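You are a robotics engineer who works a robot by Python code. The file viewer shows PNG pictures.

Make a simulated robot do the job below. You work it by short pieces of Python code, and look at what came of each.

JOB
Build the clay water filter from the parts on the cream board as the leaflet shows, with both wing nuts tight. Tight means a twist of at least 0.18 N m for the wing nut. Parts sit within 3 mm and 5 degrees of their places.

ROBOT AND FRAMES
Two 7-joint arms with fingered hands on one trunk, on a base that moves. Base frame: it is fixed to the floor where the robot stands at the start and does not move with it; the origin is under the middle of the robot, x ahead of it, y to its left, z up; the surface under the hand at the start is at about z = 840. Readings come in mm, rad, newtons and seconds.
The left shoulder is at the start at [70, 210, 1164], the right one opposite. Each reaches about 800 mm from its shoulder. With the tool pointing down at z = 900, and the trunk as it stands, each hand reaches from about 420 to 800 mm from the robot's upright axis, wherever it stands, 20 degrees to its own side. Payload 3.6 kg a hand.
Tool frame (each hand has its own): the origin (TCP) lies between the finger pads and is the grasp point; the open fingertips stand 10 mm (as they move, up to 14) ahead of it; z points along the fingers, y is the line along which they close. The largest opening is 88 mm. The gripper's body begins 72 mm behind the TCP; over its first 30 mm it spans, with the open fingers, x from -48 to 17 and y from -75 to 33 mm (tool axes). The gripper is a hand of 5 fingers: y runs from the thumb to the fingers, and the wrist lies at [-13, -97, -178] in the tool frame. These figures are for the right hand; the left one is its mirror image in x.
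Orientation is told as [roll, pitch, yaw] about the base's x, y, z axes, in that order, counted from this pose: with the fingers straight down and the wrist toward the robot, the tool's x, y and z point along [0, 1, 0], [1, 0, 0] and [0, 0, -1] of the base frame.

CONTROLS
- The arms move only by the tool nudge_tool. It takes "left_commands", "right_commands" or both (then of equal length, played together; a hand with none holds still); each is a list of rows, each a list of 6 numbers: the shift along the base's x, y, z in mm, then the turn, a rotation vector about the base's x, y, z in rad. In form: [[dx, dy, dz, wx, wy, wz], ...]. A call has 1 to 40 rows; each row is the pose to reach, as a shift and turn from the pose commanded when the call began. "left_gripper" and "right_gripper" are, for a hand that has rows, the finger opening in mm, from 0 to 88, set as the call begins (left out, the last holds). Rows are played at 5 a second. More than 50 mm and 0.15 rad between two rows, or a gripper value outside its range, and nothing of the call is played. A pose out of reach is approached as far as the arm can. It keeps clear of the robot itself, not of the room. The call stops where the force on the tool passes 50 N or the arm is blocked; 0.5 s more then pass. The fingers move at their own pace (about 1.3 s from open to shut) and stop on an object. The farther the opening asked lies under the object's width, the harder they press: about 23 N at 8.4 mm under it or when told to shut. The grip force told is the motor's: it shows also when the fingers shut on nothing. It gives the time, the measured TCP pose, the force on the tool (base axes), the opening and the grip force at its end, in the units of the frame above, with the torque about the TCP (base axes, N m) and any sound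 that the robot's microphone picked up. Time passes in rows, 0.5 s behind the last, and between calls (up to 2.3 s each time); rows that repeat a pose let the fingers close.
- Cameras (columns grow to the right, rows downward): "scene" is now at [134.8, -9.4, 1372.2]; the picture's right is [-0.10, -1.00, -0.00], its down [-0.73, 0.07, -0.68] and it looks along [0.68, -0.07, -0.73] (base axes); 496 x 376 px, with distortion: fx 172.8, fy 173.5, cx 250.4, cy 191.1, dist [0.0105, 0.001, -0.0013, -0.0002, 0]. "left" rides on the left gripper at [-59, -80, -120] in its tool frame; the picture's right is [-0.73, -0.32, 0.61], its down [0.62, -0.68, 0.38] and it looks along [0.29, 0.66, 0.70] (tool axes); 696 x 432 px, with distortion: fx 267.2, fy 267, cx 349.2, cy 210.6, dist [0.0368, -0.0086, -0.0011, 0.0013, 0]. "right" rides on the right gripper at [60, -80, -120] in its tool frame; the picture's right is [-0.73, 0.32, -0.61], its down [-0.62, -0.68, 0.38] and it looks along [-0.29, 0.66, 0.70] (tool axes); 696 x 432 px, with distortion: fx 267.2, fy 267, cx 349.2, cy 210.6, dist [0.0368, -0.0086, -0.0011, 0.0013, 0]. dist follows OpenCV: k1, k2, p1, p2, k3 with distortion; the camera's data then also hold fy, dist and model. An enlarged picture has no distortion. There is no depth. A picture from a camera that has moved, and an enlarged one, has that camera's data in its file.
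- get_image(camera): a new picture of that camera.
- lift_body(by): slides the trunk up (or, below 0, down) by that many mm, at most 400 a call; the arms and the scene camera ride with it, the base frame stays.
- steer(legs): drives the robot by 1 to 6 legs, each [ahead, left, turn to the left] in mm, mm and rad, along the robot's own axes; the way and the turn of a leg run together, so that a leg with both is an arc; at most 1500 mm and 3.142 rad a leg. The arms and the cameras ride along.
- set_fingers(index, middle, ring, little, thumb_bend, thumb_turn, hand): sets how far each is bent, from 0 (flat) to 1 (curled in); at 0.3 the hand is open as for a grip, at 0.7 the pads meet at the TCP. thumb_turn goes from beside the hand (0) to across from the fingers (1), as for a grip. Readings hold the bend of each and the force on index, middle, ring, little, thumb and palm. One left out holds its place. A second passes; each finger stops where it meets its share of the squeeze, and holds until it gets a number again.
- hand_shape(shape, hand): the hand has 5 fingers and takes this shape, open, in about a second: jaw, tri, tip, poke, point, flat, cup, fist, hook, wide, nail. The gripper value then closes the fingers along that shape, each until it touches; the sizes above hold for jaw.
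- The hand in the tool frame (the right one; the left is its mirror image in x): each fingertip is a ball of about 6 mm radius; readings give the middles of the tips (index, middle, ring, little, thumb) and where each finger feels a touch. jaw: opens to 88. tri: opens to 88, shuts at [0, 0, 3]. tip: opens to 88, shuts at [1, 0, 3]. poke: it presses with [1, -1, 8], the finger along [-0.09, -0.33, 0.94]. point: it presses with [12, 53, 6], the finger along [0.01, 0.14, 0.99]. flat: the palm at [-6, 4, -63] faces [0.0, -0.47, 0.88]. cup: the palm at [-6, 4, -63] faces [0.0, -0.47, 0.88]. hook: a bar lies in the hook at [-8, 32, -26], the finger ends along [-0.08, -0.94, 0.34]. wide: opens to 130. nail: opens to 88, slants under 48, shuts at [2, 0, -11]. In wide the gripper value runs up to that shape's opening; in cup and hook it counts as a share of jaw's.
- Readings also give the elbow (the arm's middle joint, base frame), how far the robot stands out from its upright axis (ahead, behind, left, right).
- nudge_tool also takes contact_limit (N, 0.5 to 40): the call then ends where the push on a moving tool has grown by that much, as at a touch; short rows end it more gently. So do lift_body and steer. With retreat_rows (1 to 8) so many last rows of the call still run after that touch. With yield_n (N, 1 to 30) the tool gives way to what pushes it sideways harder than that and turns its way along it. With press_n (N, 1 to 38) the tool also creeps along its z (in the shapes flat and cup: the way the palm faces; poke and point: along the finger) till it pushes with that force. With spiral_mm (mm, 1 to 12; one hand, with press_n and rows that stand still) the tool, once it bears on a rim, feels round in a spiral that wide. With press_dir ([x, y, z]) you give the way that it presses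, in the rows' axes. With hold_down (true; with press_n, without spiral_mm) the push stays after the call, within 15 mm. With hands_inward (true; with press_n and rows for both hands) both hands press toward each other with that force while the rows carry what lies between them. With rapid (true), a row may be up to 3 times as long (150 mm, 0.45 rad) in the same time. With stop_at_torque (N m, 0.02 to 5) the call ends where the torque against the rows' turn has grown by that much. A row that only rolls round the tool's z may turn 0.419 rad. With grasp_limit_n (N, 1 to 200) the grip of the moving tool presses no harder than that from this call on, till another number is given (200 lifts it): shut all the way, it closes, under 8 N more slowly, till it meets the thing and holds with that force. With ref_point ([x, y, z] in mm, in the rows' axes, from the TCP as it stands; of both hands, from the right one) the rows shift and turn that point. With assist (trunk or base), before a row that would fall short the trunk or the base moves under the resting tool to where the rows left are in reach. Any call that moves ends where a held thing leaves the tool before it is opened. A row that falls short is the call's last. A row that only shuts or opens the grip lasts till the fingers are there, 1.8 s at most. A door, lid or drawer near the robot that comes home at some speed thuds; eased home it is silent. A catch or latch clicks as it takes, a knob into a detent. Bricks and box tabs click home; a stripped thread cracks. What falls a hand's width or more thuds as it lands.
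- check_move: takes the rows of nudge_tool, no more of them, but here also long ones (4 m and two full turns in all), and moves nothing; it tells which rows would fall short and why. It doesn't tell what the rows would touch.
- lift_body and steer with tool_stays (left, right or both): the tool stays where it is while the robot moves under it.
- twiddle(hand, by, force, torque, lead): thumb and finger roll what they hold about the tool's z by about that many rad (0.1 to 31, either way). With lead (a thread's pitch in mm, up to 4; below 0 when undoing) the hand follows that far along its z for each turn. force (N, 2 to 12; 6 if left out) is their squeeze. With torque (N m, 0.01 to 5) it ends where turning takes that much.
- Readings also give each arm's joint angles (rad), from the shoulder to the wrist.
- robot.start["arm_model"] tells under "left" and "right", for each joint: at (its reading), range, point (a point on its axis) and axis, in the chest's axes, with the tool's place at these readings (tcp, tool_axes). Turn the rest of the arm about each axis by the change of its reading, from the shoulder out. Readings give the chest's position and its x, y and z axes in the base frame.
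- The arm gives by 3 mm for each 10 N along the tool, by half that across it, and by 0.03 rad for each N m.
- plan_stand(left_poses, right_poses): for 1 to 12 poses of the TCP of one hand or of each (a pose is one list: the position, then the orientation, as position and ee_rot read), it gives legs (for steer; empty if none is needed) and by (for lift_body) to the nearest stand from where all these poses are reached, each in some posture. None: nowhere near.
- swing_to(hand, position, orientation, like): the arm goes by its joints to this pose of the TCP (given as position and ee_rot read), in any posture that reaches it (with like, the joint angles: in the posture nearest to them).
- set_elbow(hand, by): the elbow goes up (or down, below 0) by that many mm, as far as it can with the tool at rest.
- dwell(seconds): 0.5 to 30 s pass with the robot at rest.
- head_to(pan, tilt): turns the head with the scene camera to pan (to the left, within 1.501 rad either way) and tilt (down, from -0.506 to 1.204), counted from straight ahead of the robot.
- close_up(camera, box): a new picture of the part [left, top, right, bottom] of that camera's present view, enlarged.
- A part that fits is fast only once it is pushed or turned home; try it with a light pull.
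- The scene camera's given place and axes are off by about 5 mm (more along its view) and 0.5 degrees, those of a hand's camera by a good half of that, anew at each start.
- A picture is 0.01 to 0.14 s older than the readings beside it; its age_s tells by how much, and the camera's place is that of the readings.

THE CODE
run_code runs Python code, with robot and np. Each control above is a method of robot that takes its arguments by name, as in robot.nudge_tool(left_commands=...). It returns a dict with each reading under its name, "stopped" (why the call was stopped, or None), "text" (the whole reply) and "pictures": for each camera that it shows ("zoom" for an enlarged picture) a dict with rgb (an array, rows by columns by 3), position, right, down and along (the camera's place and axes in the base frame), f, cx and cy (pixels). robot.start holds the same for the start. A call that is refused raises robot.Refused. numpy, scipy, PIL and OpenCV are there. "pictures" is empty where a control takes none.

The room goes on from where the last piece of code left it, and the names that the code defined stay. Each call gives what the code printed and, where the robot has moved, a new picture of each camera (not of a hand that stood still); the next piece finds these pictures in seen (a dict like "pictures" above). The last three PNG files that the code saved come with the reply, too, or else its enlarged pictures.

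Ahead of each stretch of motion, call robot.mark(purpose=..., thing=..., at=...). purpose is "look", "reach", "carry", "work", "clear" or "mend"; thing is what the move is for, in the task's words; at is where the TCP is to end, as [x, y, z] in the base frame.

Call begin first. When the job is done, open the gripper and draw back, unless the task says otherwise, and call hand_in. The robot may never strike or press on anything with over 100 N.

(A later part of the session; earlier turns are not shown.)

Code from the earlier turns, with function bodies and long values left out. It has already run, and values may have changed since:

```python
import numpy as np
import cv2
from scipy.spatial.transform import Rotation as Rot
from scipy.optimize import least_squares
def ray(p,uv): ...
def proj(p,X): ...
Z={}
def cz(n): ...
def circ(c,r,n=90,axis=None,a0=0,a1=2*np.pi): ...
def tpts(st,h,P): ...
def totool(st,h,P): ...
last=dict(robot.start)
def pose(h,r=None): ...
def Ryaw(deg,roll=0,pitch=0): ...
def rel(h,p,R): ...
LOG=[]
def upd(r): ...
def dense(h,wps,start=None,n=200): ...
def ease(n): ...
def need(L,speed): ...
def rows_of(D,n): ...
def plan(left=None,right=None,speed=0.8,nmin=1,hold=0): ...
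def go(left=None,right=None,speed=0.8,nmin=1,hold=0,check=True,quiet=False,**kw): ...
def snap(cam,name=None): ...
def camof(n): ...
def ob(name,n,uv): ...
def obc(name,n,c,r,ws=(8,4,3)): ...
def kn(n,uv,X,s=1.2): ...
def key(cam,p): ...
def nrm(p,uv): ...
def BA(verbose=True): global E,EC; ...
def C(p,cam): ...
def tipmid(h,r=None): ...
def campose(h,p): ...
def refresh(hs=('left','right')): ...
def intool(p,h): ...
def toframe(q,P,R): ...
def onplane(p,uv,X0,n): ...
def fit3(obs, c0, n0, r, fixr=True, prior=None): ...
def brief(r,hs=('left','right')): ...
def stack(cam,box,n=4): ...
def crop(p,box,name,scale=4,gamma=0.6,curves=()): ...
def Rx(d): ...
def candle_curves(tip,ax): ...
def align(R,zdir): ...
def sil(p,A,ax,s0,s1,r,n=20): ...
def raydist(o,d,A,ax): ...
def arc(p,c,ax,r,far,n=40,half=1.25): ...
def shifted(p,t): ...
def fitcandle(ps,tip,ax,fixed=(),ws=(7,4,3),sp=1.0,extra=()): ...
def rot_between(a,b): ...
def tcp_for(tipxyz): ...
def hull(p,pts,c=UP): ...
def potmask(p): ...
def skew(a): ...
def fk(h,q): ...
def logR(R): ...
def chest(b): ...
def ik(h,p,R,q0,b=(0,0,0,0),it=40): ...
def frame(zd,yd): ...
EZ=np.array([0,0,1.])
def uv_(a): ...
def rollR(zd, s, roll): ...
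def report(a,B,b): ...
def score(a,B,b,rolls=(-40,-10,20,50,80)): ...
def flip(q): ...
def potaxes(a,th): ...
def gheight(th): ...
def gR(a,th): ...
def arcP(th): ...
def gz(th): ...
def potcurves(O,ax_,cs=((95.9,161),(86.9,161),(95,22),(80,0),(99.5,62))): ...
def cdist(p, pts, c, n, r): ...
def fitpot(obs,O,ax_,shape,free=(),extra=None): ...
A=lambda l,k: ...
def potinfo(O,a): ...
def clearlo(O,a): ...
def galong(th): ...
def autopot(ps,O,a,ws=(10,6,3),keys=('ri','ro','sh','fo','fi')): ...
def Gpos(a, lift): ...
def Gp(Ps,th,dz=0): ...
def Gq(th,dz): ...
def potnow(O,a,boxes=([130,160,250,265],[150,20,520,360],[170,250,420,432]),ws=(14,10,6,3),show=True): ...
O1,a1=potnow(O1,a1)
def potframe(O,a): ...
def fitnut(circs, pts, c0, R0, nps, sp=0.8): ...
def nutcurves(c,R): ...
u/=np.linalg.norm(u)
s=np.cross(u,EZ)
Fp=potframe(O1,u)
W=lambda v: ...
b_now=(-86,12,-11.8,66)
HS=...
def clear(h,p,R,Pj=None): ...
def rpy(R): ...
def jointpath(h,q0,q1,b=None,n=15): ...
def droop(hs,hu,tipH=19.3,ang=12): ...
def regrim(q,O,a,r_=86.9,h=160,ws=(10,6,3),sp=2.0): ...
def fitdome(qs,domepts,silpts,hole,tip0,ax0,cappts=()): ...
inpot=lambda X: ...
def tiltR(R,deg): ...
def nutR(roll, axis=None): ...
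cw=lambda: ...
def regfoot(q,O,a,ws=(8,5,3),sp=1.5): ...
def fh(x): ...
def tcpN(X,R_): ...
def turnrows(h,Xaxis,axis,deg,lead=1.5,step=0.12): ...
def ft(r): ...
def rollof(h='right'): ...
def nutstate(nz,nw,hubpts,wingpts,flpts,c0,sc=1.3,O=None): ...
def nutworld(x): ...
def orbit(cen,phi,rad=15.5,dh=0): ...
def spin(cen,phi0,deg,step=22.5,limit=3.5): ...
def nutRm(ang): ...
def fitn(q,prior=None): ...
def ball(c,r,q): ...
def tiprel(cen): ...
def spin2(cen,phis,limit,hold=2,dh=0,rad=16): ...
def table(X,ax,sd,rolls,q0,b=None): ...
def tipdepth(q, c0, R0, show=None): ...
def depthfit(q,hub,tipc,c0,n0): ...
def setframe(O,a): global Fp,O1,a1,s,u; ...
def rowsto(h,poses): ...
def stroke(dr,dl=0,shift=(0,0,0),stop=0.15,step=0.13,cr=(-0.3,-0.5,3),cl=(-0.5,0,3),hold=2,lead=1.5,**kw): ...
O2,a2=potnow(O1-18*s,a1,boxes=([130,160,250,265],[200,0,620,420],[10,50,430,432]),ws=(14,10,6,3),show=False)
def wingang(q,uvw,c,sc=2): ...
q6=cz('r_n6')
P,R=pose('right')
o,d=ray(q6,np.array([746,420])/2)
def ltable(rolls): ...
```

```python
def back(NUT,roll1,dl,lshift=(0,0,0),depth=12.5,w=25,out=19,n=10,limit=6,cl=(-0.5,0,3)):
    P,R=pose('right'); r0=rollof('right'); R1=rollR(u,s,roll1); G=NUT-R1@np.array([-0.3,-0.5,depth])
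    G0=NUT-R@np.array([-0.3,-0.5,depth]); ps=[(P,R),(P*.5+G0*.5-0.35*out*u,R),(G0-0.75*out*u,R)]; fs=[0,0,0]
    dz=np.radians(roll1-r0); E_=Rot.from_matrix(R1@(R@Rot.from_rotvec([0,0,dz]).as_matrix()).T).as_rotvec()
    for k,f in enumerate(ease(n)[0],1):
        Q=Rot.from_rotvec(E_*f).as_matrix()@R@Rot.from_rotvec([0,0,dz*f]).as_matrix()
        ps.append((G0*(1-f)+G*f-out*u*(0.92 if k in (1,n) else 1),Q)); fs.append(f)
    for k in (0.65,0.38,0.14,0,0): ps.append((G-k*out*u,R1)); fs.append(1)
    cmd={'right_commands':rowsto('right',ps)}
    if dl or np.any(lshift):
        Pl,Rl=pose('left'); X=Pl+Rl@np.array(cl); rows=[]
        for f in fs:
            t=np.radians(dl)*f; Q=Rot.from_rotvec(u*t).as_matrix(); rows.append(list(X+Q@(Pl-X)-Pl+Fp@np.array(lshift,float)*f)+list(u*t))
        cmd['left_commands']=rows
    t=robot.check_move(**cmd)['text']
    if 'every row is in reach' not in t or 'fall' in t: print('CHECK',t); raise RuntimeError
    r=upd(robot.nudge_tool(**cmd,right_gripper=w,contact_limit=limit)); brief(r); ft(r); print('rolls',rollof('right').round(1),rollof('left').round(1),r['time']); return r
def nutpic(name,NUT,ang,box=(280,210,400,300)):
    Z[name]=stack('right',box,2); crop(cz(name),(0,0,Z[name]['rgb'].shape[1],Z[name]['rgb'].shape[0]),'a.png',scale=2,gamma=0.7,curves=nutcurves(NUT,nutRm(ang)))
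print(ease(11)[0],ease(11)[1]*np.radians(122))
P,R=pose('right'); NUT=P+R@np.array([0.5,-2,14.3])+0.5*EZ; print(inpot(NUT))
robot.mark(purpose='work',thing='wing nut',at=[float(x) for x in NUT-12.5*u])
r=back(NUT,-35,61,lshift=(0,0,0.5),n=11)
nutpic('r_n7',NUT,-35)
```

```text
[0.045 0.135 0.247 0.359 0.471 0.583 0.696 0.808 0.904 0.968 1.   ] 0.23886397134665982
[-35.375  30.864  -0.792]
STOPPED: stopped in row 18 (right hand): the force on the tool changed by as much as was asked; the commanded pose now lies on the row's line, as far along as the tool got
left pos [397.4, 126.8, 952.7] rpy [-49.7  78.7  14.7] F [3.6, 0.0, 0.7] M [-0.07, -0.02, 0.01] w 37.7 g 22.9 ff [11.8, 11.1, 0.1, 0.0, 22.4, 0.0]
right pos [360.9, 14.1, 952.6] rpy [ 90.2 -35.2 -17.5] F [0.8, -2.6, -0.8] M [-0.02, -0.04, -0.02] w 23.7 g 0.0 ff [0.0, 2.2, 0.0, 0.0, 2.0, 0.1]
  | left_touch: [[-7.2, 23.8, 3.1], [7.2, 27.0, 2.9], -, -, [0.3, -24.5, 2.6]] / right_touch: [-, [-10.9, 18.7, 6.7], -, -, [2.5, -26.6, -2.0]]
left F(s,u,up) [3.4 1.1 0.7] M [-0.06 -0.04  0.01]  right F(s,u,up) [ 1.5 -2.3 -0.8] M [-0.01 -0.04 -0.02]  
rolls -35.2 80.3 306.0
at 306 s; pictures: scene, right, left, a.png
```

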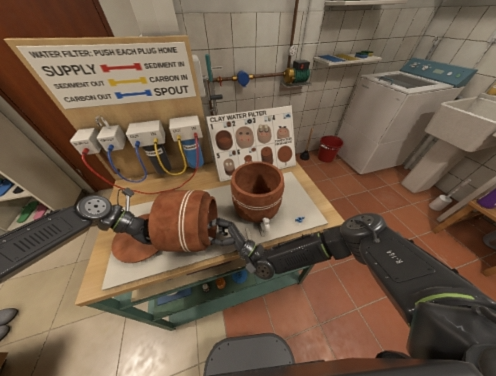

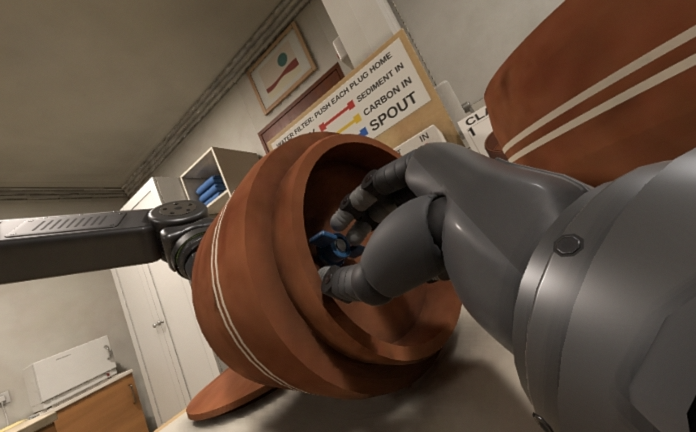

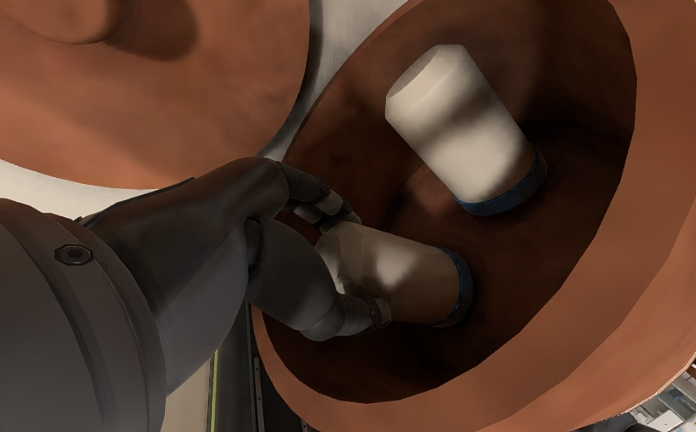

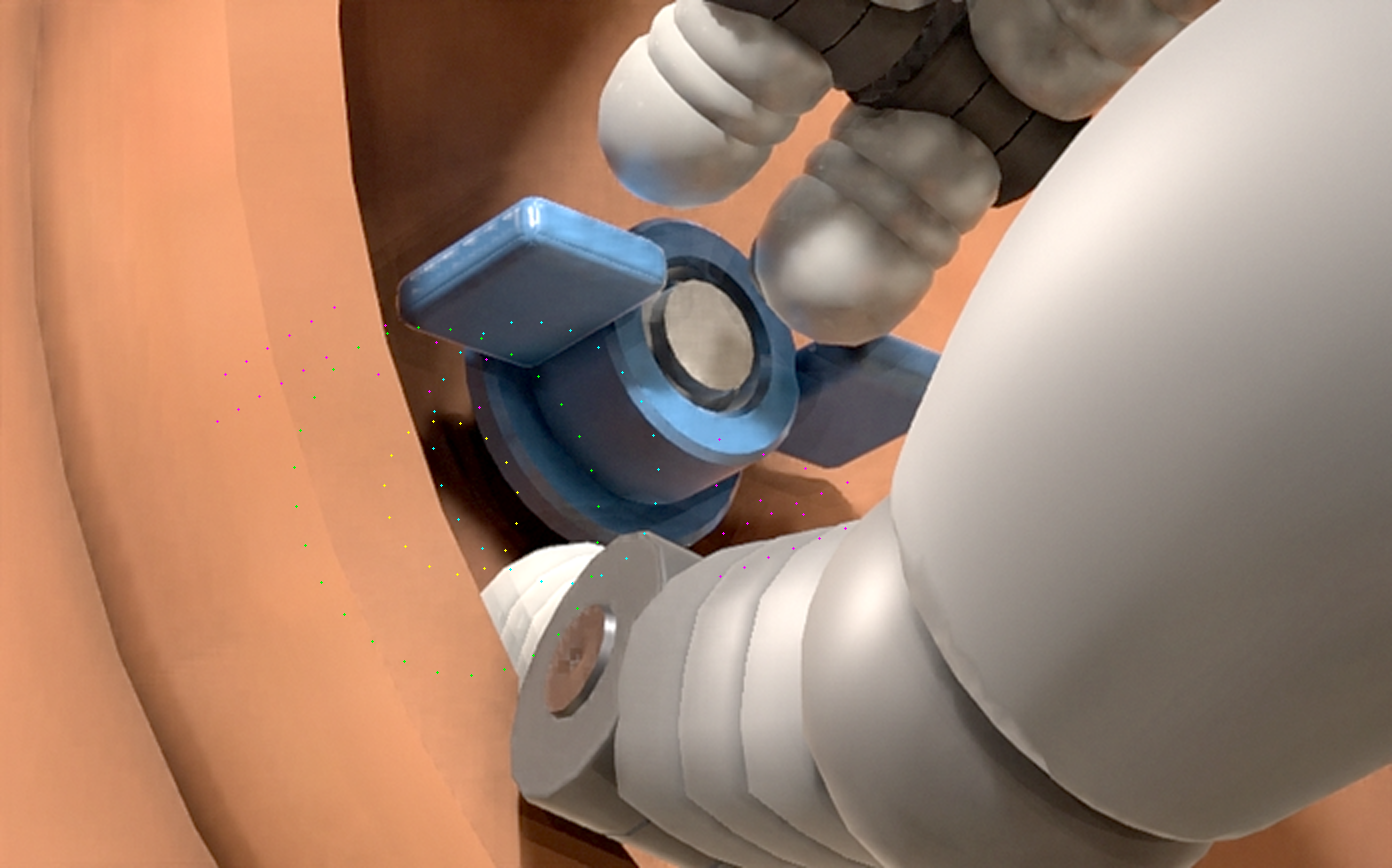

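```python
O2,a2=potnow(O1+14*s,a1,boxes=([130,160,250,265],[230,0,696,432],[170,110,480,420]),ws=(16,12,8,5,3))
print(inpot(O2))
q7=cz('r_n7')
hub7=A([(690,257),(735,275),(765,320),(770,375),(752,405),(720,413),(680,392),(650,350),(640,315)],2)
top7=A([(665,220),(725,242),(796,360),(795,410),(740,468),(660,430),(615,365)],2)
fl7=A([(467,360),(475,420),(510,480),(560,528),(690,545),(735,495)],2)
c,Rn,T_,e=fitnut([(0,q7,hub7,5.45,12),(0,q7,top7,8.85,11.7),(0,q7,fl7,11.9,0.5)],[(0,q7,(535/2,215/2),(19.2,0,17.9),0.5),(0,q7,(830/2,455/2),(-19,0,4.8),1.0)],NUT+10*s,nutRm(140),1)
P,R=pose('right'); print(inpot(c),'tool',R.T@(c-P),e,Rn.T@Fp,np.degrees(np.arctan2(Rn[2,0],Rn[:,0]@s))); print(inpot(pose('left')[0]))
```

```text
0.6 tilt 90.3 a 17.9 low 851.2 O [404.023  -3.561 951.34 ]
[12.946  0.546 -2.235]
[-22.151  28.229   1.193] tool [-4.747 10.359 23.519] 0.9967300220238157 [[-0.826 -0.034  0.562]
 [-0.557 -0.096 -0.825]
 [ 0.082 -0.995  0.061]] 145.75887089366012
[-31.653 123.219  -0.875]
at 306 s; pictures: a.png, b.png, c.png
```

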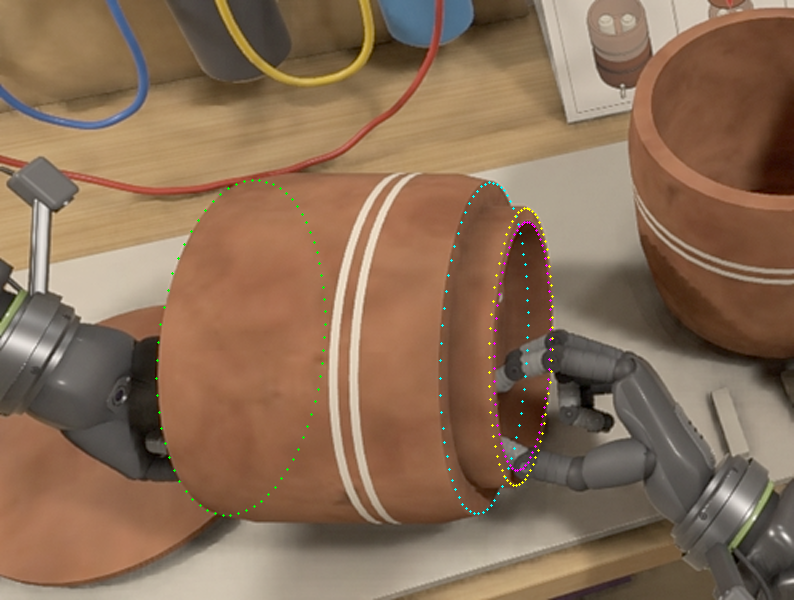

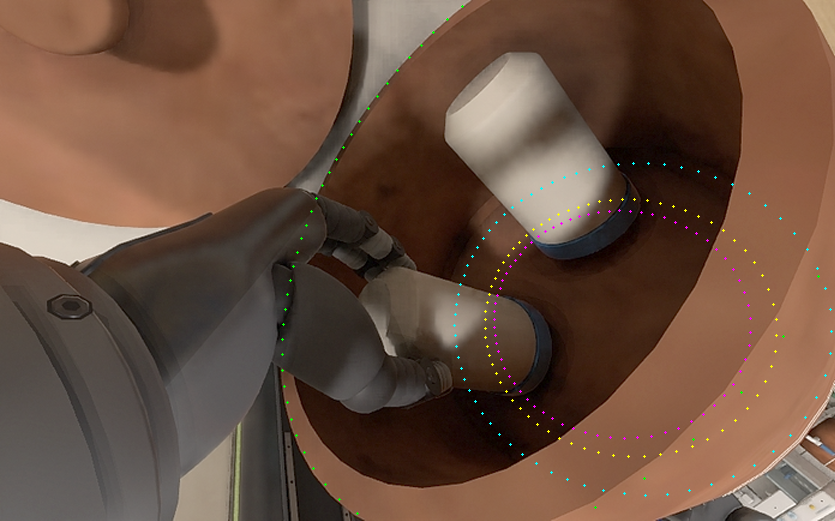

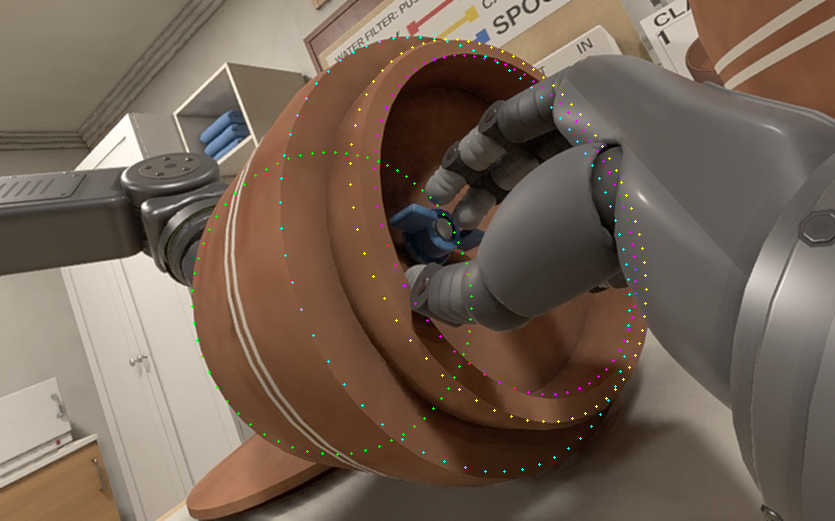

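```python
NUT=c+0.5*u
P,R=pose('right'); Rg=rollR(u,s,-36); G=NUT-Rg@np.array([-0.3,-0.5,12.3]); dv=(G-P)@Fp; print(dv)
ps=[(P+Fp@np.array([dv[0]*a_,b_,dv[2]*a_]),Rg) for a_,b_ in ((.3,-1),(.7,-1),(1,dv[1]*.15),(1,dv[1]*.55),(1,dv[1]*.88),(1,dv[1]),(1,dv[1]))]
robot.mark(purpose='reach',thing='wing nut',at=[float(x) for x in G])
r=upd(robot.nudge_tool(right_commands=rowsto('right',ps),contact_limit=7)); brief(r); ft(r)
nutpic('r_n8',NUT,146)
table(W((-56,29,-11)),u,s,[-70,-60,-50,-35,40,70,80,90,100,110,120],last['right_joint angles'])
```

```text
[11.539 11.66   2.705]
left pos [397.5, 126.6, 952.8] rpy [-50.5  78.8  14. ] F [2.4, -1.0, 0.2] M [-0.08, 0.0, 0.03] w 37.9 g 23.0 ff [11.8, 10.4, 0.0, 0.1, 22.0, 0.0]
right pos [373.5, 22.9, 954.7] rpy [ 89.6 -35.6 -16.4] F [-1.0, -0.3, -0.6] M [0.01, 0.0, 0.0] w 26.6 g 0.0 ff [0.1, 0.1, 0.0, 0.1, 0.1, 0.1]
  | left_touch: [[-6.7, 23.4, 2.2], [6.6, 25.9, 3.7], -, -, [-1.0, -25.1, 3.6]]
left F(s,u,up) [ 2.6 -0.3  0.2] M [-0.08 -0.02  0.03]  right F(s,u,up) [-0.9 -0.6 -0.6] M [0.01 0.   0.  ]  
-70 0.0 0.41 5 [80. -6. 51.] [ 0.54  0.34 -1.36  1.3   0.48  1.    0.63]
-60 0.0 0.46 5 [84.  6. 65.] [ 0.59  0.38 -1.47  1.38  0.72  0.95  0.6 ]
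-50 0.0 0.49 5 [87. 14. 78.] [ 0.65  0.41 -1.59  1.46  0.97  0.92  0.55]
-35 0.0 0.51 5 [91. 28. 95.] [ 0.74  0.44 -1.73  1.59  1.32  0.9   0.5 ]
40 0.0 0.21 4 [101.  42. 124.] [ 1.37  0.4  -2.21  2.01  2.65  0.78  0.95]
70 0.0 0.16 2 [ 66.  51. 118.] [ 1.67  0.26 -2.41  1.98  2.67  0.47  1.7 ]
80 0.0 0.18 2 [ 46.  52. 115.] [ 1.68  0.28 -2.39  1.95  2.59  0.31  1.92]
90 0.0 0.24 2 [ 26.  53. 110.] [ 1.65  0.33 -2.33  1.9   2.43  0.13  2.18]
100 0.0 0.41 2 [  8.  52. 104.] [ 1.53  0.42 -2.16  1.84  2.22 -0.11  2.42]
110 0.0 0.55 6 [-4. 52. 91.] [ 1.38  0.48 -1.96  1.78  2.23 -0.34  2.45]
120 0.0 0.53 6 [-14.  53.  77.] [ 1.26  0.49 -1.82  1.7   2.29 -0.52  2.48]
at 308 s; pictures: scene, right, a.png
```

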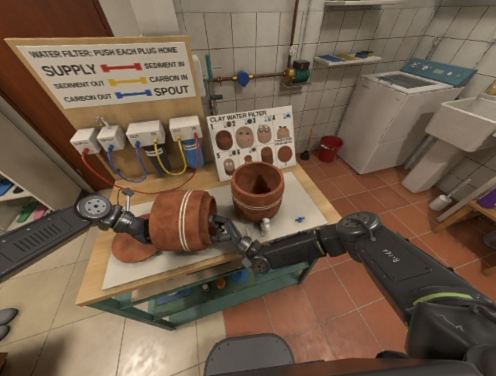

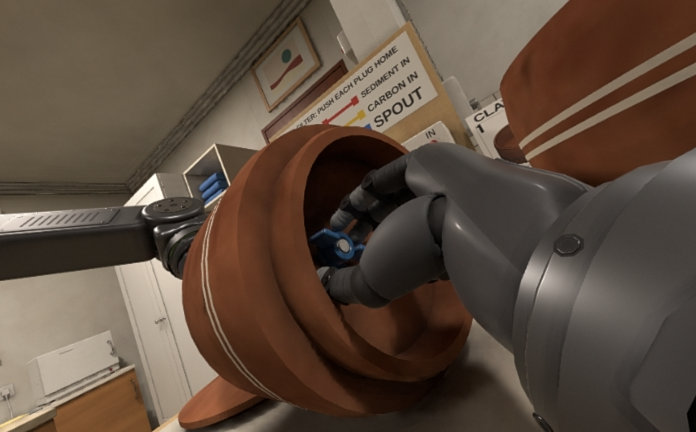

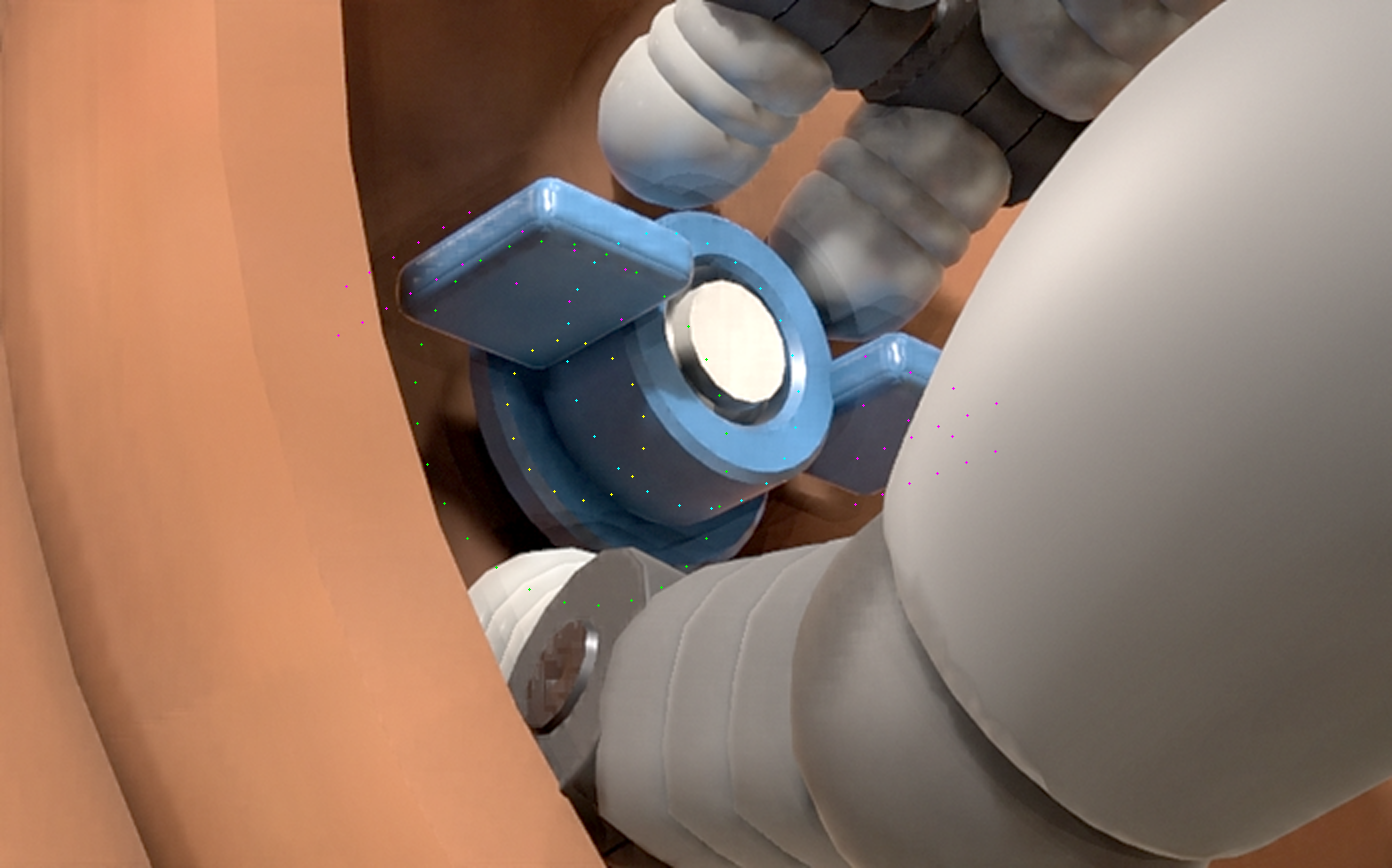

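```python
q8=cz('r_n8')
hub8=A([(715,255),(762,275),(797,322),(805,380),(785,415),(752,424),(710,402),(678,360),(665,315)],2)
top8=A([(695,211),(765,243),(815,310),(832,385),(820,450),(770,483),(690,450),(640,370)],2)
fl8=A([(471,352),(480,420),(510,485),(560,540),(720,562),(762,505)],2)
c,Rn,T_,e=fitnut([(0,q8,hub8,5.45,12),(0,q8,top8,8.85,11.7),(0,q8,fl8,11.9,0.5)],[(0,q8,(548/2,197/2),(19.2,0,17.9),0.5),(0,q8,(865/2,482/2),(-19,0,4.8),1.0)],NUT,nutRm(140),1)
P,R=pose('right'); print(inpot(c),'tool',R.T@(c-P),e,Rn.T@Fp,np.degrees(np.arctan2(Rn[2,0],Rn[:,0]@s)))
```

```text
[-19.227  28.106   0.722] tool [-3.093  3.744 11.197] 0.8285168477319771 [[-0.813 -0.053  0.58 ]
 [-0.571 -0.116 -0.812]
 [ 0.11  -0.992  0.064]] 144.52264293756576
at 308 s; pictures: none, as the robot has not moved
```

```python
P,R=pose('right'); dv=R@np.array([-2.8,3.0,-0.5])
robot.mark(purpose='work',thing='wing nut',at=[float(x) for x in W((-56,16,-11))])
r=upd(robot.nudge_tool(right_commands=[list(dv)+[0,0,0]]*2,right_gripper=0,grasp_limit_n=18)); brief(r,['right']); ft(r)
def hubc(r):
    T_=[t for t in r['right_touch'] if isinstance(t,(list,tuple))] if 'right_touch' in r else []
    return T_
print([k for k in r if 'touch' in k], r.get('right_touch'))
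print(inpot(pose('right')[0]))
```

```text
right pos [378.2, 22.0, 955.5] rpy [ 89.6 -35.8 -16.4] F [-0.1, 0.3, 0.7] M [0.03, 0.01, 0.02] w 12.5 g 17.3 ff [2.9, 1.6, 0.0, 0.1, 3.6, 0.1]
  | right_touch: [[6.3, 8.3, 3.4], [-8.6, 6.5, 3.3], -, -, [0.2, -8.9, 3.9]]
left F(s,u,up) [ 3.4 -0.4  1.4] M [-0.13 -0.05  0.02]  right F(s,u,up) [-0.2  0.3  0.7] M [0.03 0.02 0.02]  
['left_touch', 'right_touch'] [[6.3, 8.3, 3.4], [-8.6, 6.5, 3.3], None, None, [0.2, -8.9, 3.9]]
[-19.243  17.4     1.925]
at 309 s; pictures: scene, right
```

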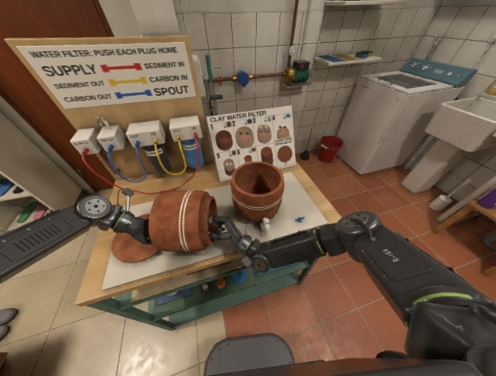

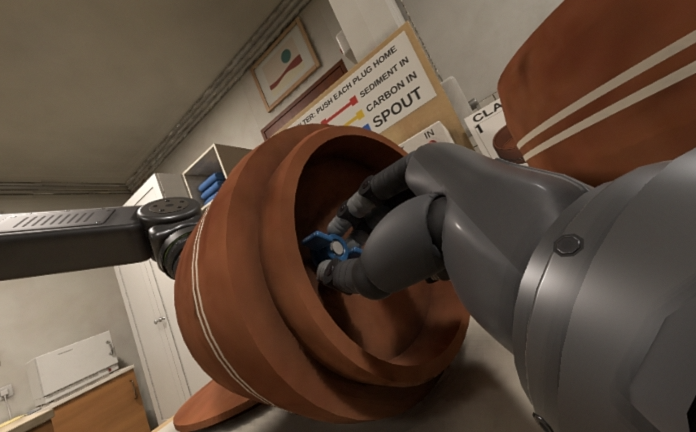

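```python
def stroke2(dr,dl,pathr,pathl,stop=0.16,step=0.13,cr=(-0.3,0,3),cl=(-0.5,0,3),hold=3,lead=1.5,**kw):
    n=int(np.ceil(np.radians(max(abs(dr),abs(dl)))/step)); cmd={}
    for h,d,cc,pa in (('right',dr,cr,pathr),('left',-dl,cl,pathl)):
        P,R=pose(h); X=P+R@np.array(cc); rows=[]
        for k in range(1,n+1):
            f=k/n; t=np.radians(d)*f; Q=Rot.from_rotvec(u*t).as_matrix()
            rows.append(list(X+Q@(P-X)-P+Fp@np.array(pa(f),float)+(u*lead*(dr+dl)*f/360 if h=='right' else 0))+list(u*t))
        cmd[h+'_commands']=rows+[rows[-1]]*hold
    t=robot.check_move(**cmd)['text']
    if 'every row is in reach' not in t or 'fall' in t: print('CHECK',t); raise RuntimeError
    r=upd(robot.nudge_tool(**cmd,stop_at_torque=stop,**kw)); brief(r); ft(r); print('rolls',rollof('right').round(1),rollof('left').round(1),inpot(pose('right')[0]),inpot(pose('left')[0])); return r
zc=np.poly1d(np.polyfit([-18.7,-35.4,-55],[2.0,-0.3,-10],2))
ns=lambda f:-18.7-36.3*min(1,f/0.85)
Pl=inpot(pose('left')[0]); print(Pl)
pr=lambda f:(ns(f)+18.7,0,zc(ns(f))-2.0)
def pl(f):
    sl_=min(Pl[0],ns(f)); return (sl_-Pl[0],0,zc(sl_)-zc(Pl[0])+1.0*min(1,3*f))
print([np.round(pr(f),1) for f in (0.3,.5,1)],[np.round(pl(f),1) for f in (0.3,.5,1)])
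r=stroke2(128,55,pr,pl,stop=0.2,cr=(-0.4,0.7,3))
```

```text
[-31.786 122.969  -0.775]
[array([-12.8,   0. ,  -1.3]), array([-21.4,   0. ,  -3.9]), array([-36.3,   0. , -12. ])] [array([0. , 0. , 0.9]), array([-8.3,  0. , -1.6]), array([-23.2,   0. ,  -9.7])]
left pos [374.1, 134.1, 943.4] rpy [-78.   25.2 -10.4] F [0.5, 0.5, 0.6] M [0.07, 0.03, 0.04] w 37.8 g 23.1 ff [10.6, 11.7, 0.0, 0.1, 22.1, 0.0]
right pos [342.9, 32.5, 942.1] rpy [-90.3  87.8 162.9] F [-3.6, -1.1, 0.1] M [-0.12, -0.03, 0.06] w 9.2 g 17.4 ff [11.0, 16.1, 0.0, 0.1, 15.3, 0.0]
  | left_touch: [[-5.8, 23.0, 3.1], [8.5, 26.5, 2.8], -, -, [1.4, -24.6, 2.4]] / right_touch: [[5.0, 8.4, 6.1], [-7.1, 6.1, 7.1], -, -, [-0.4, -8.4, 1.9]]
left F(s,u,up) [0.3 0.6 0.6] M [0.06 0.05 0.04]  right F(s,u,up) [-3.1 -2.1  0.1] M [-0.11 -0.06  0.06]  
rolls 92.2 25.4 [-56.07   17.075 -11.475] [-56.07  123.357 -10.175]
at 313 s; pictures: scene, right, left
```

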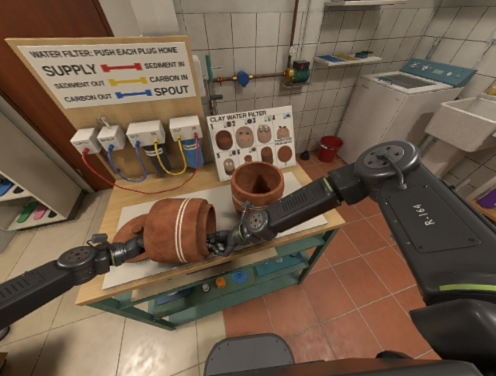

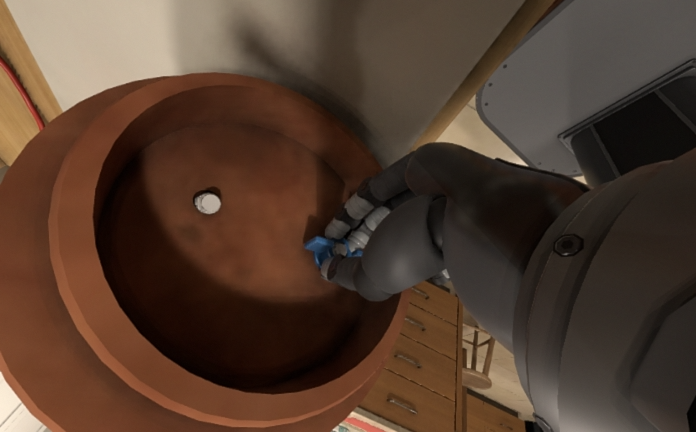

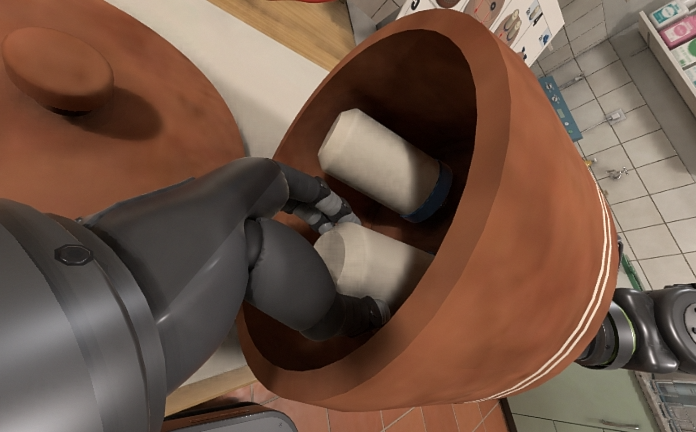

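```python
O2,a2=potnow(O1-20*s,a1,boxes=([120,165,240,275],[200,0,640,420],[0,60,420,432]),ws=(14,10,6,3),show=False)
print(inpot(O2))
Z['r_n9']=stack('right',(285,215,385,295),2); Z['r_f2']=stack('right',(178,180,238,225),3)
for n,f_ in (('r_n9','a.png'),('r_f2','b.png')):
    crop(cz(n),(0,0,Z[n]['rgb'].shape[1],Z[n]['rgb'].shape[0]),f_,scale=2,gamma=0.6)
```

```text
0.59 tilt 90.8 a 16.7 low 849.2 O [371.876   5.94  950.641]
[-20.575   0.191  -2.935]
at 313 s; pictures: a.png, b.png
```

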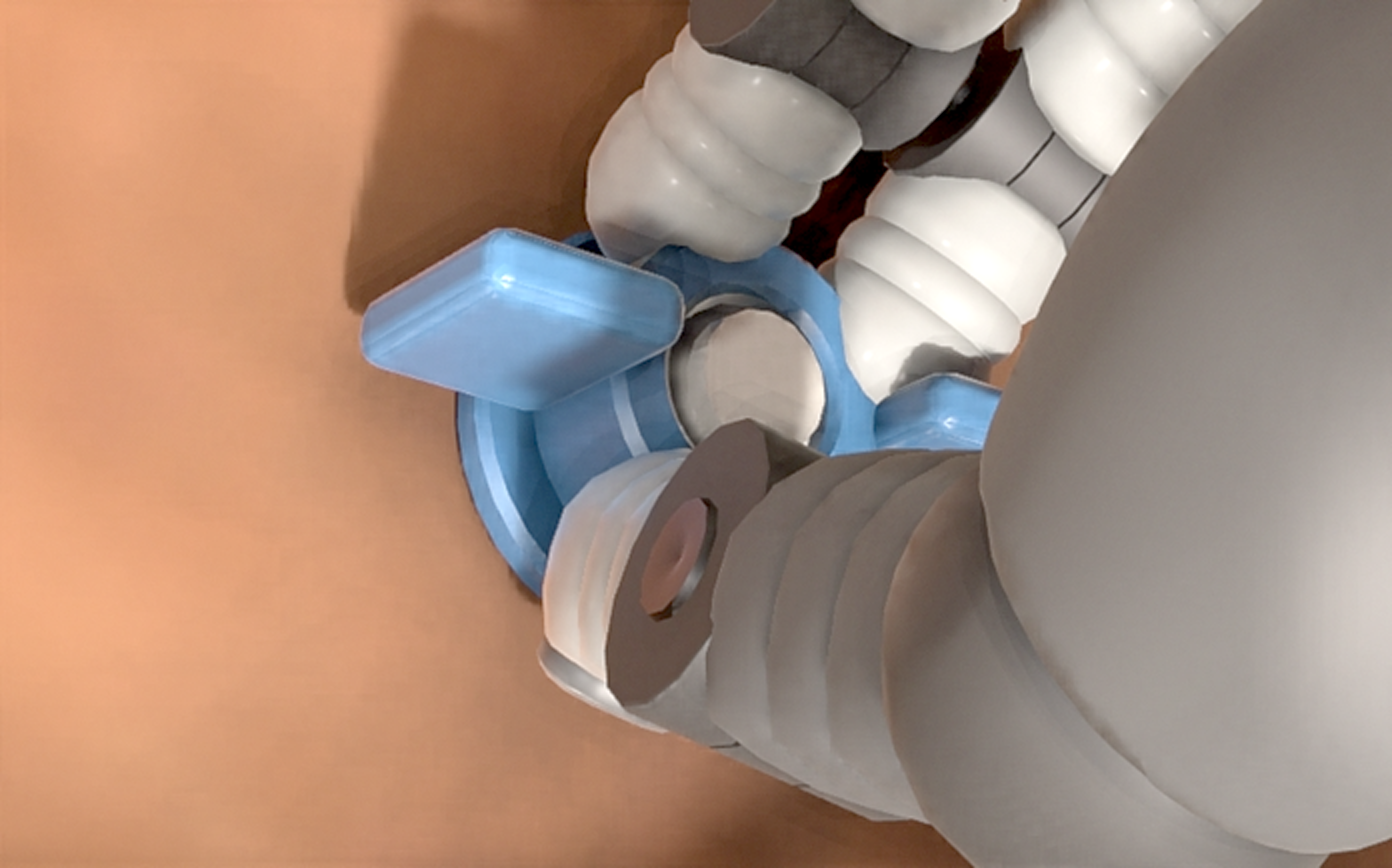

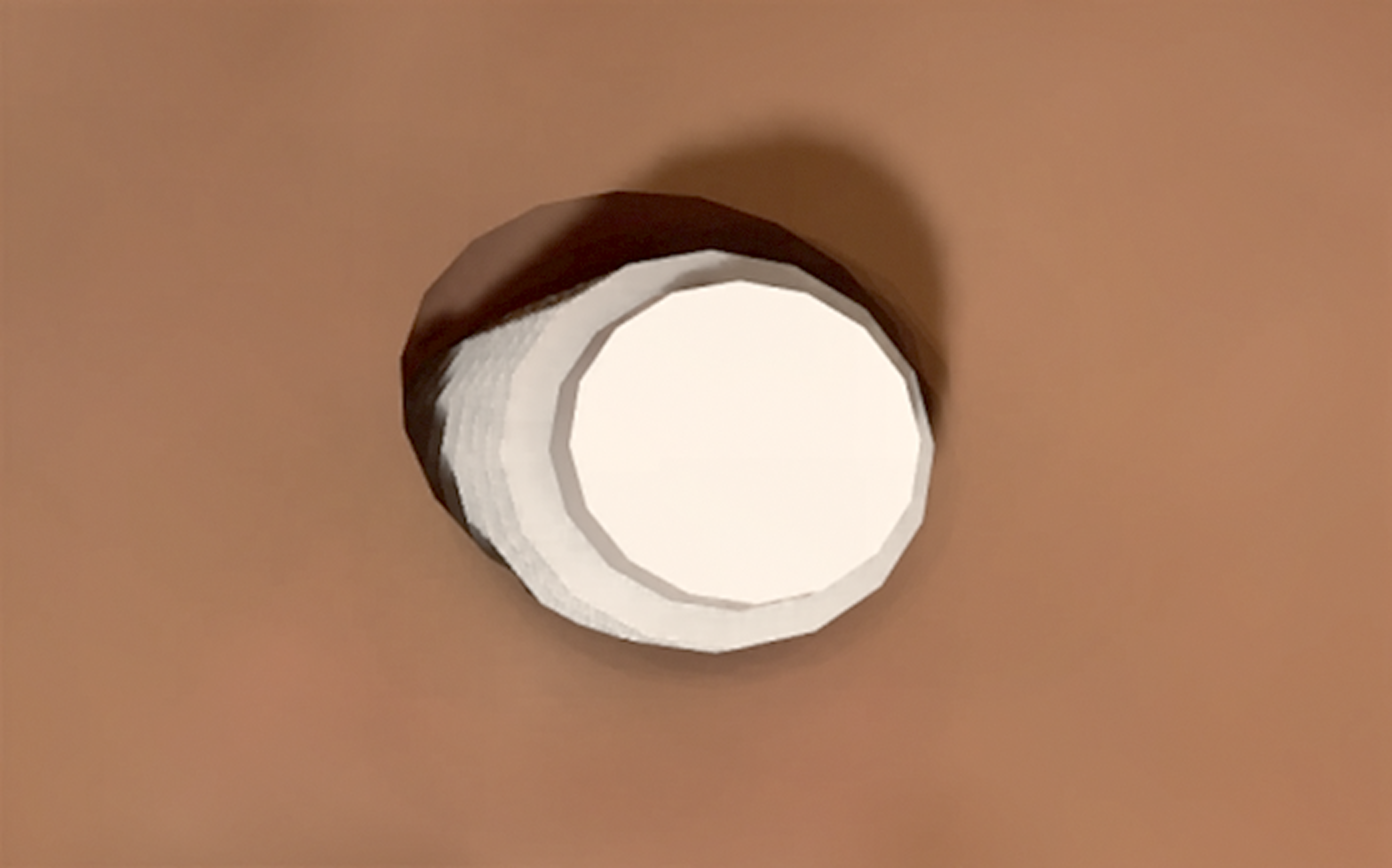

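```python
def back1(NUT,roll1,dl,lshift=(0,0,0),depth=12.5,w=25,out=18,n=10,cl=(-0.5,0,3)):
    P,R=pose('right'); r0=rollof('right'); R1=rollR(u,s,roll1); G=NUT-R1@np.array([-0.3,0,depth])
    ps=[(P-0.1*out*u,R),(P-0.5*out*u,R),(P-0.85*out*u,R)]; fs=[0,0,0]
    dz=np.radians(roll1-r0); E_=Rot.from_matrix(R1@(R@Rot.from_rotvec([0,0,dz]).as_matrix()).T).as_rotvec()
    for k,f in enumerate(ease(n)[0],1):
        Q=Rot.from_rotvec(E_*f).as_matrix()@R@Rot.from_rotvec([0,0,dz*f]).as_matrix()
        ps.append((P*(1-f)+G*f-out*u*(0.9 if k==n else 1),Q)); fs.append(f)
    cmd={'right_commands':rowsto('right',ps)}
    if dl or np.any(lshift):
        Pl,Rl=pose('left'); X=Pl+Rl@np.array(cl); rows=[]
        for f in fs:
            t=np.radians(dl)*f; Q=Rot.from_rotvec(u*t).as_matrix(); rows.append(list(X+Q@(Pl-X)-Pl+Fp@np.array(lshift,float)*f)+list(u*t))
        cmd['left_commands']=rows
    t=robot.check_move(**cmd)['text']
    if 'every row is in reach' not in t or 'fall' in t: print('CHECK',t); raise RuntimeError
    r=upd(robot.nudge_tool(**cmd,right_gripper=w)); brief(r,['right']); ft(r); print('rolls',rollof('right').round(1),rollof('left').round(1),r['time']); return r
def findnut(NUT,ang,name='r_nn',box=(262,220,382,310),tipout=0.8):
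    Z[name]=stack('right',box,2); q=cz(name); g=q['rgb'].astype(float)
    blue=((g[...,2]-g[...,0])>12).astype(np.uint8)
    # render the nut's outline and match it to the blue mask
    def mask(x):
        c=NUT+x[0]*s+x[1]*EZ+x[3]*u; R=nutRm(x[2]); im=np.zeros(blue.shape,np.uint8)
        parts=[np.vstack([circ(c,11.9,24,u),circ(c-2.8*u,11.9,24,u)]),np.vstack([circ(c,8.9,24,u),circ(c-11.8*u,8.8,24,u)])]
        for sg in (1,-1): parts.append(c+np.array([[sg*a_,b_,c_] for a_ in (8,19.5) for b_ in (-1.4,1.4) for c_ in (4.5,18.1)])@R.T)
        for pt in parts: cv2.fillConvexPoly(im,cv2.convexHull((proj(q,pt)*16).astype(np.int32)),1,shift=4)
        cv2.fillConvexPoly(im,cv2.convexHull((proj(q,circ(c-12*u,4.3,20,u))*16).astype(np.int32)),0,shift=4)
        return im
    brown=((g[...,0]-g[...,2])>0.33*g[...,0]).astype(np.uint8)*(1-blue)
    sc=cv2.GaussianBlur((blue*1.0-brown*1.0).astype(np.float32),(0,0),1.5)
    from scipy.optimize import minimize
    f=lambda x:-(mask(x*[1,1,5,1])*sc).sum()/1000+0.02*x[3]**2
    best=min((minimize(f,np.array([a_,b_,ang/5,0]),method='Nelder-Mead',options=dict(initial_simplex=np.vstack([[a_,b_,ang/5,0],[a_,b_,ang/5,0]+2*np.eye(4)]),xatol=0.05,fatol=0.005)) for a_,b_ in ((0,0),(-4,0),(4,0))),key=lambda z_:z_.fun)
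    x=best.x*[1,1,5,1]; c=NUT+x[0]*s+x[1]*EZ+x[3]*u; print('nut',inpot(c),'delta',x[[0,3,1]].round(1),'wings',round(x[2],1),'score',round(best.fun,1))
    crop(q,(0,0,g.shape[1],g.shape[0]),'a.png',scale=2,gamma=0.7,curves=nutcurves(c,nutRm(x[2]))); return c,x[2]
P,R=pose('right'); NUT=P+R@np.array([-0.4,0.5,12.5])-2*s
setframe(O2,a2); print(inpot(NUT))
robot.mark(purpose='work',thing='wing nut',at=[float(x) for x in NUT-12.5*u])
r=back1(NUT,-36,55,lshift=(-1.5,0,-0.5),n=11)
NUT,ang=findnut(NUT,146)
```

```text
[-37.768  29.643  -9.022]
right pos [337.1, 18.1, 942.9] rpy [ 89.8 -36.4 -16.2] F [-0.5, -0.4, 0.1] M [0.0, -0.01, -0.01] w 24.9 g 0.1 ff [0.1, 0.0, 0.0, 0.0, 0.0, 0.1]
left F(s,u,up) [ 0.3 -0.  -0.8] M [ 0.09 -0.01  0.  ]  right F(s,u,up) [-0.4 -0.5  0.1] M [ 0.   -0.01 -0.01]  
rolls -36.4 80.5 316.2
nut [-35.4    33.482  -9.688] delta [ 2.4  3.8 -0.7] wings 141.2 score -8.4
at 316 s; pictures: scene, right, left, a.png
```

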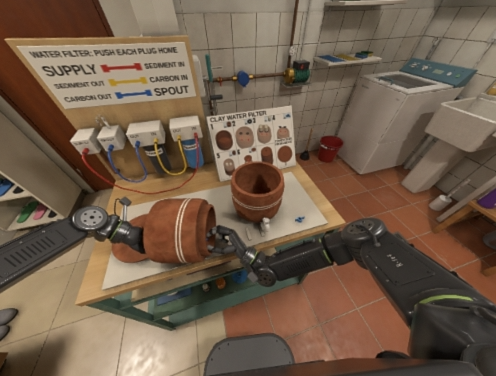

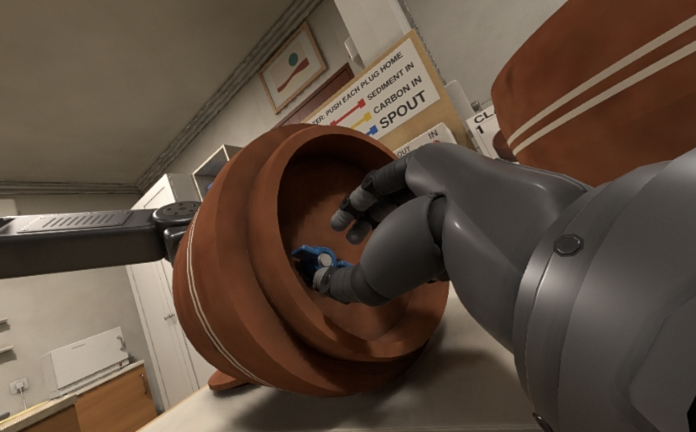

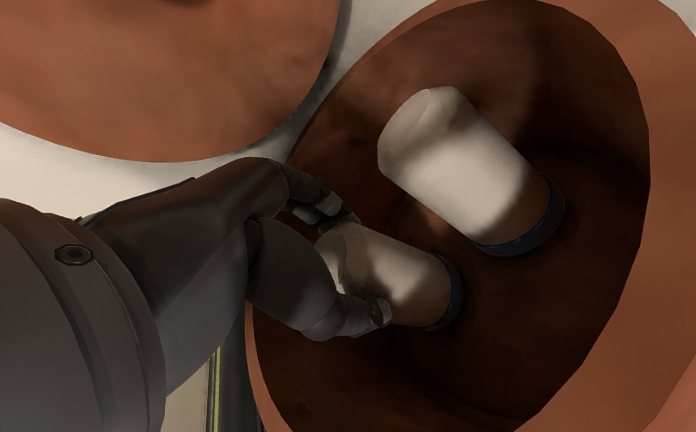

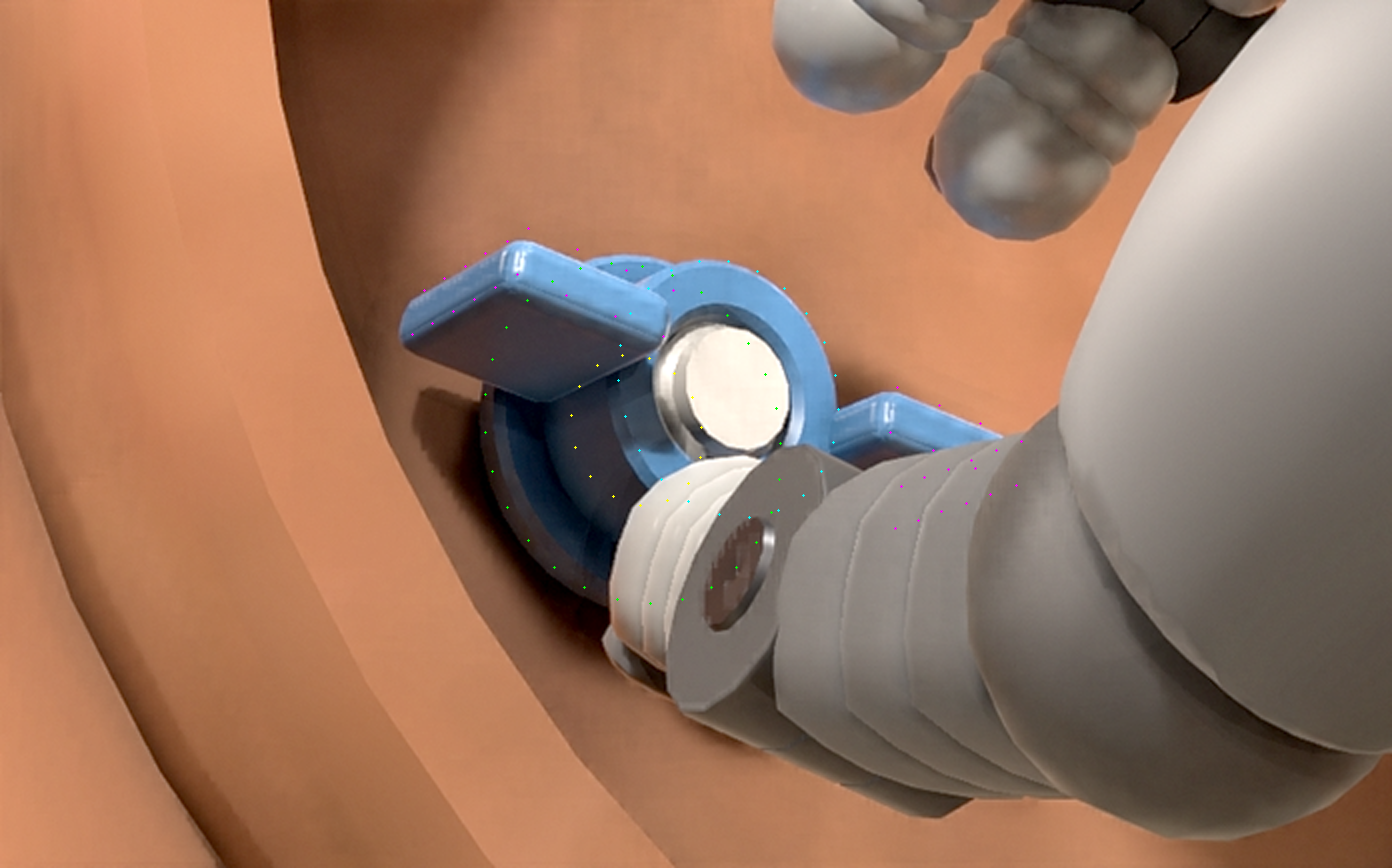

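```python
def comein(NUT,roll=None,depth=12.5,limit=6,grip=18):
    P,R=pose('right'); R1=R if roll is None else rollR(u,s,roll); G=NUT-R1@np.array([-0.3,0,depth]); d=(G-P)@u; lat=G-P-d*u
    ps=[(P+lat*min(1,2*f)+d*f*u,R1) for f in (0.25,0.55,0.85,1.0)]
    r=upd(robot.nudge_tool(right_commands=rowsto('right',ps),contact_limit=limit))
    if r['stopped']: brief(r,['right']); ft(r); raise RuntimeError('touch')
    r=upd(robot.nudge_tool(right_commands=[[0]*6],right_gripper=0,grasp_limit_n=grip)); brief(r,['right']); ft(r)
    T_=np.array([t for t in r['right_touch'] if t is not None])
    if len(T_)<3: print('only',len(T_),'touches'); return np.array([-0.3,0,3])
    c=least_squares(lambda c:np.linalg.norm(T_[:,:2]-c,axis=1)-9,[0,0]).x; print('hub in tool',c.round(1)); return np.r_[0.6*c,3]
NUT=W((-37.5,29.4,-9.6))
cr=comein(NUT,-35)
zero=lambda f:(0,0,0)
r=stroke2(127,55,zero,zero,stop=0.16,cr=cr)
```

```text
right pos [340.4, 33.0, 941.7] rpy [ 90.4 -34.7 -17. ] F [0.3, 0.7, 0.4] M [0.02, -0.04, 0.0] w 10.0 g 13.1 ff [5.6, 5.5, 0.0, 0.1, 11.0, 0.0]
  | right_touch: [[6.0, 7.6, 2.8], [-5.4, 8.1, 3.2], -, -, [1.0, -6.8, 1.0]]
left F(s,u,up) [-0.2 -0.2 -1.4] M [ 0.02 -0.06  0.  ]  right F(s,u,up) [0.1 0.8 0.4] M [ 0.03 -0.03  0.  ]  
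hub in tool [-0.1  1.5]
left pos [373.6, 133.3, 943.1] rpy [-78.3  25.3 -10.7] F [-2.2, 0.9, 0.7] M [-0.03, 0.08, -0.15] w 38.0 g 23.0 ff [10.3, 10.9, 0.0, 0.1, 22.8, 0.0]
right pos [341.8, 32.5, 942.6] rpy [-84.1  87.7 169.1] F [0.7, -0.5, 0.0] M [-0.09, -0.01, -0.06] w 8.3 g 18.3 ff [13.5, 14.1, 0.0, 0.0, 15.6, 0.0]
  | left_touch: [[-5.7, 24.5, 3.3], [7.6, 25.7, 3.1], -, -, [0.6, -26.8, 2.7]] / right_touch: [[4.2, 8.7, 6.0], [-7.4, 7.5, 7.0], -, -, [-0.2, -6.7, 1.8]]
left F(s,u,up) [-2.4  0.2  0.7] M [-0.05  0.07 -0.15]  right F(s,u,up) [ 0.8 -0.3  0. ] M [-0.08 -0.04 -0.06]  
rolls 92.3 25.4 [-36.432  16.813  -8.041] [-34.895 122.499  -7.541]
at 323 s; pictures: scene, right, left
```

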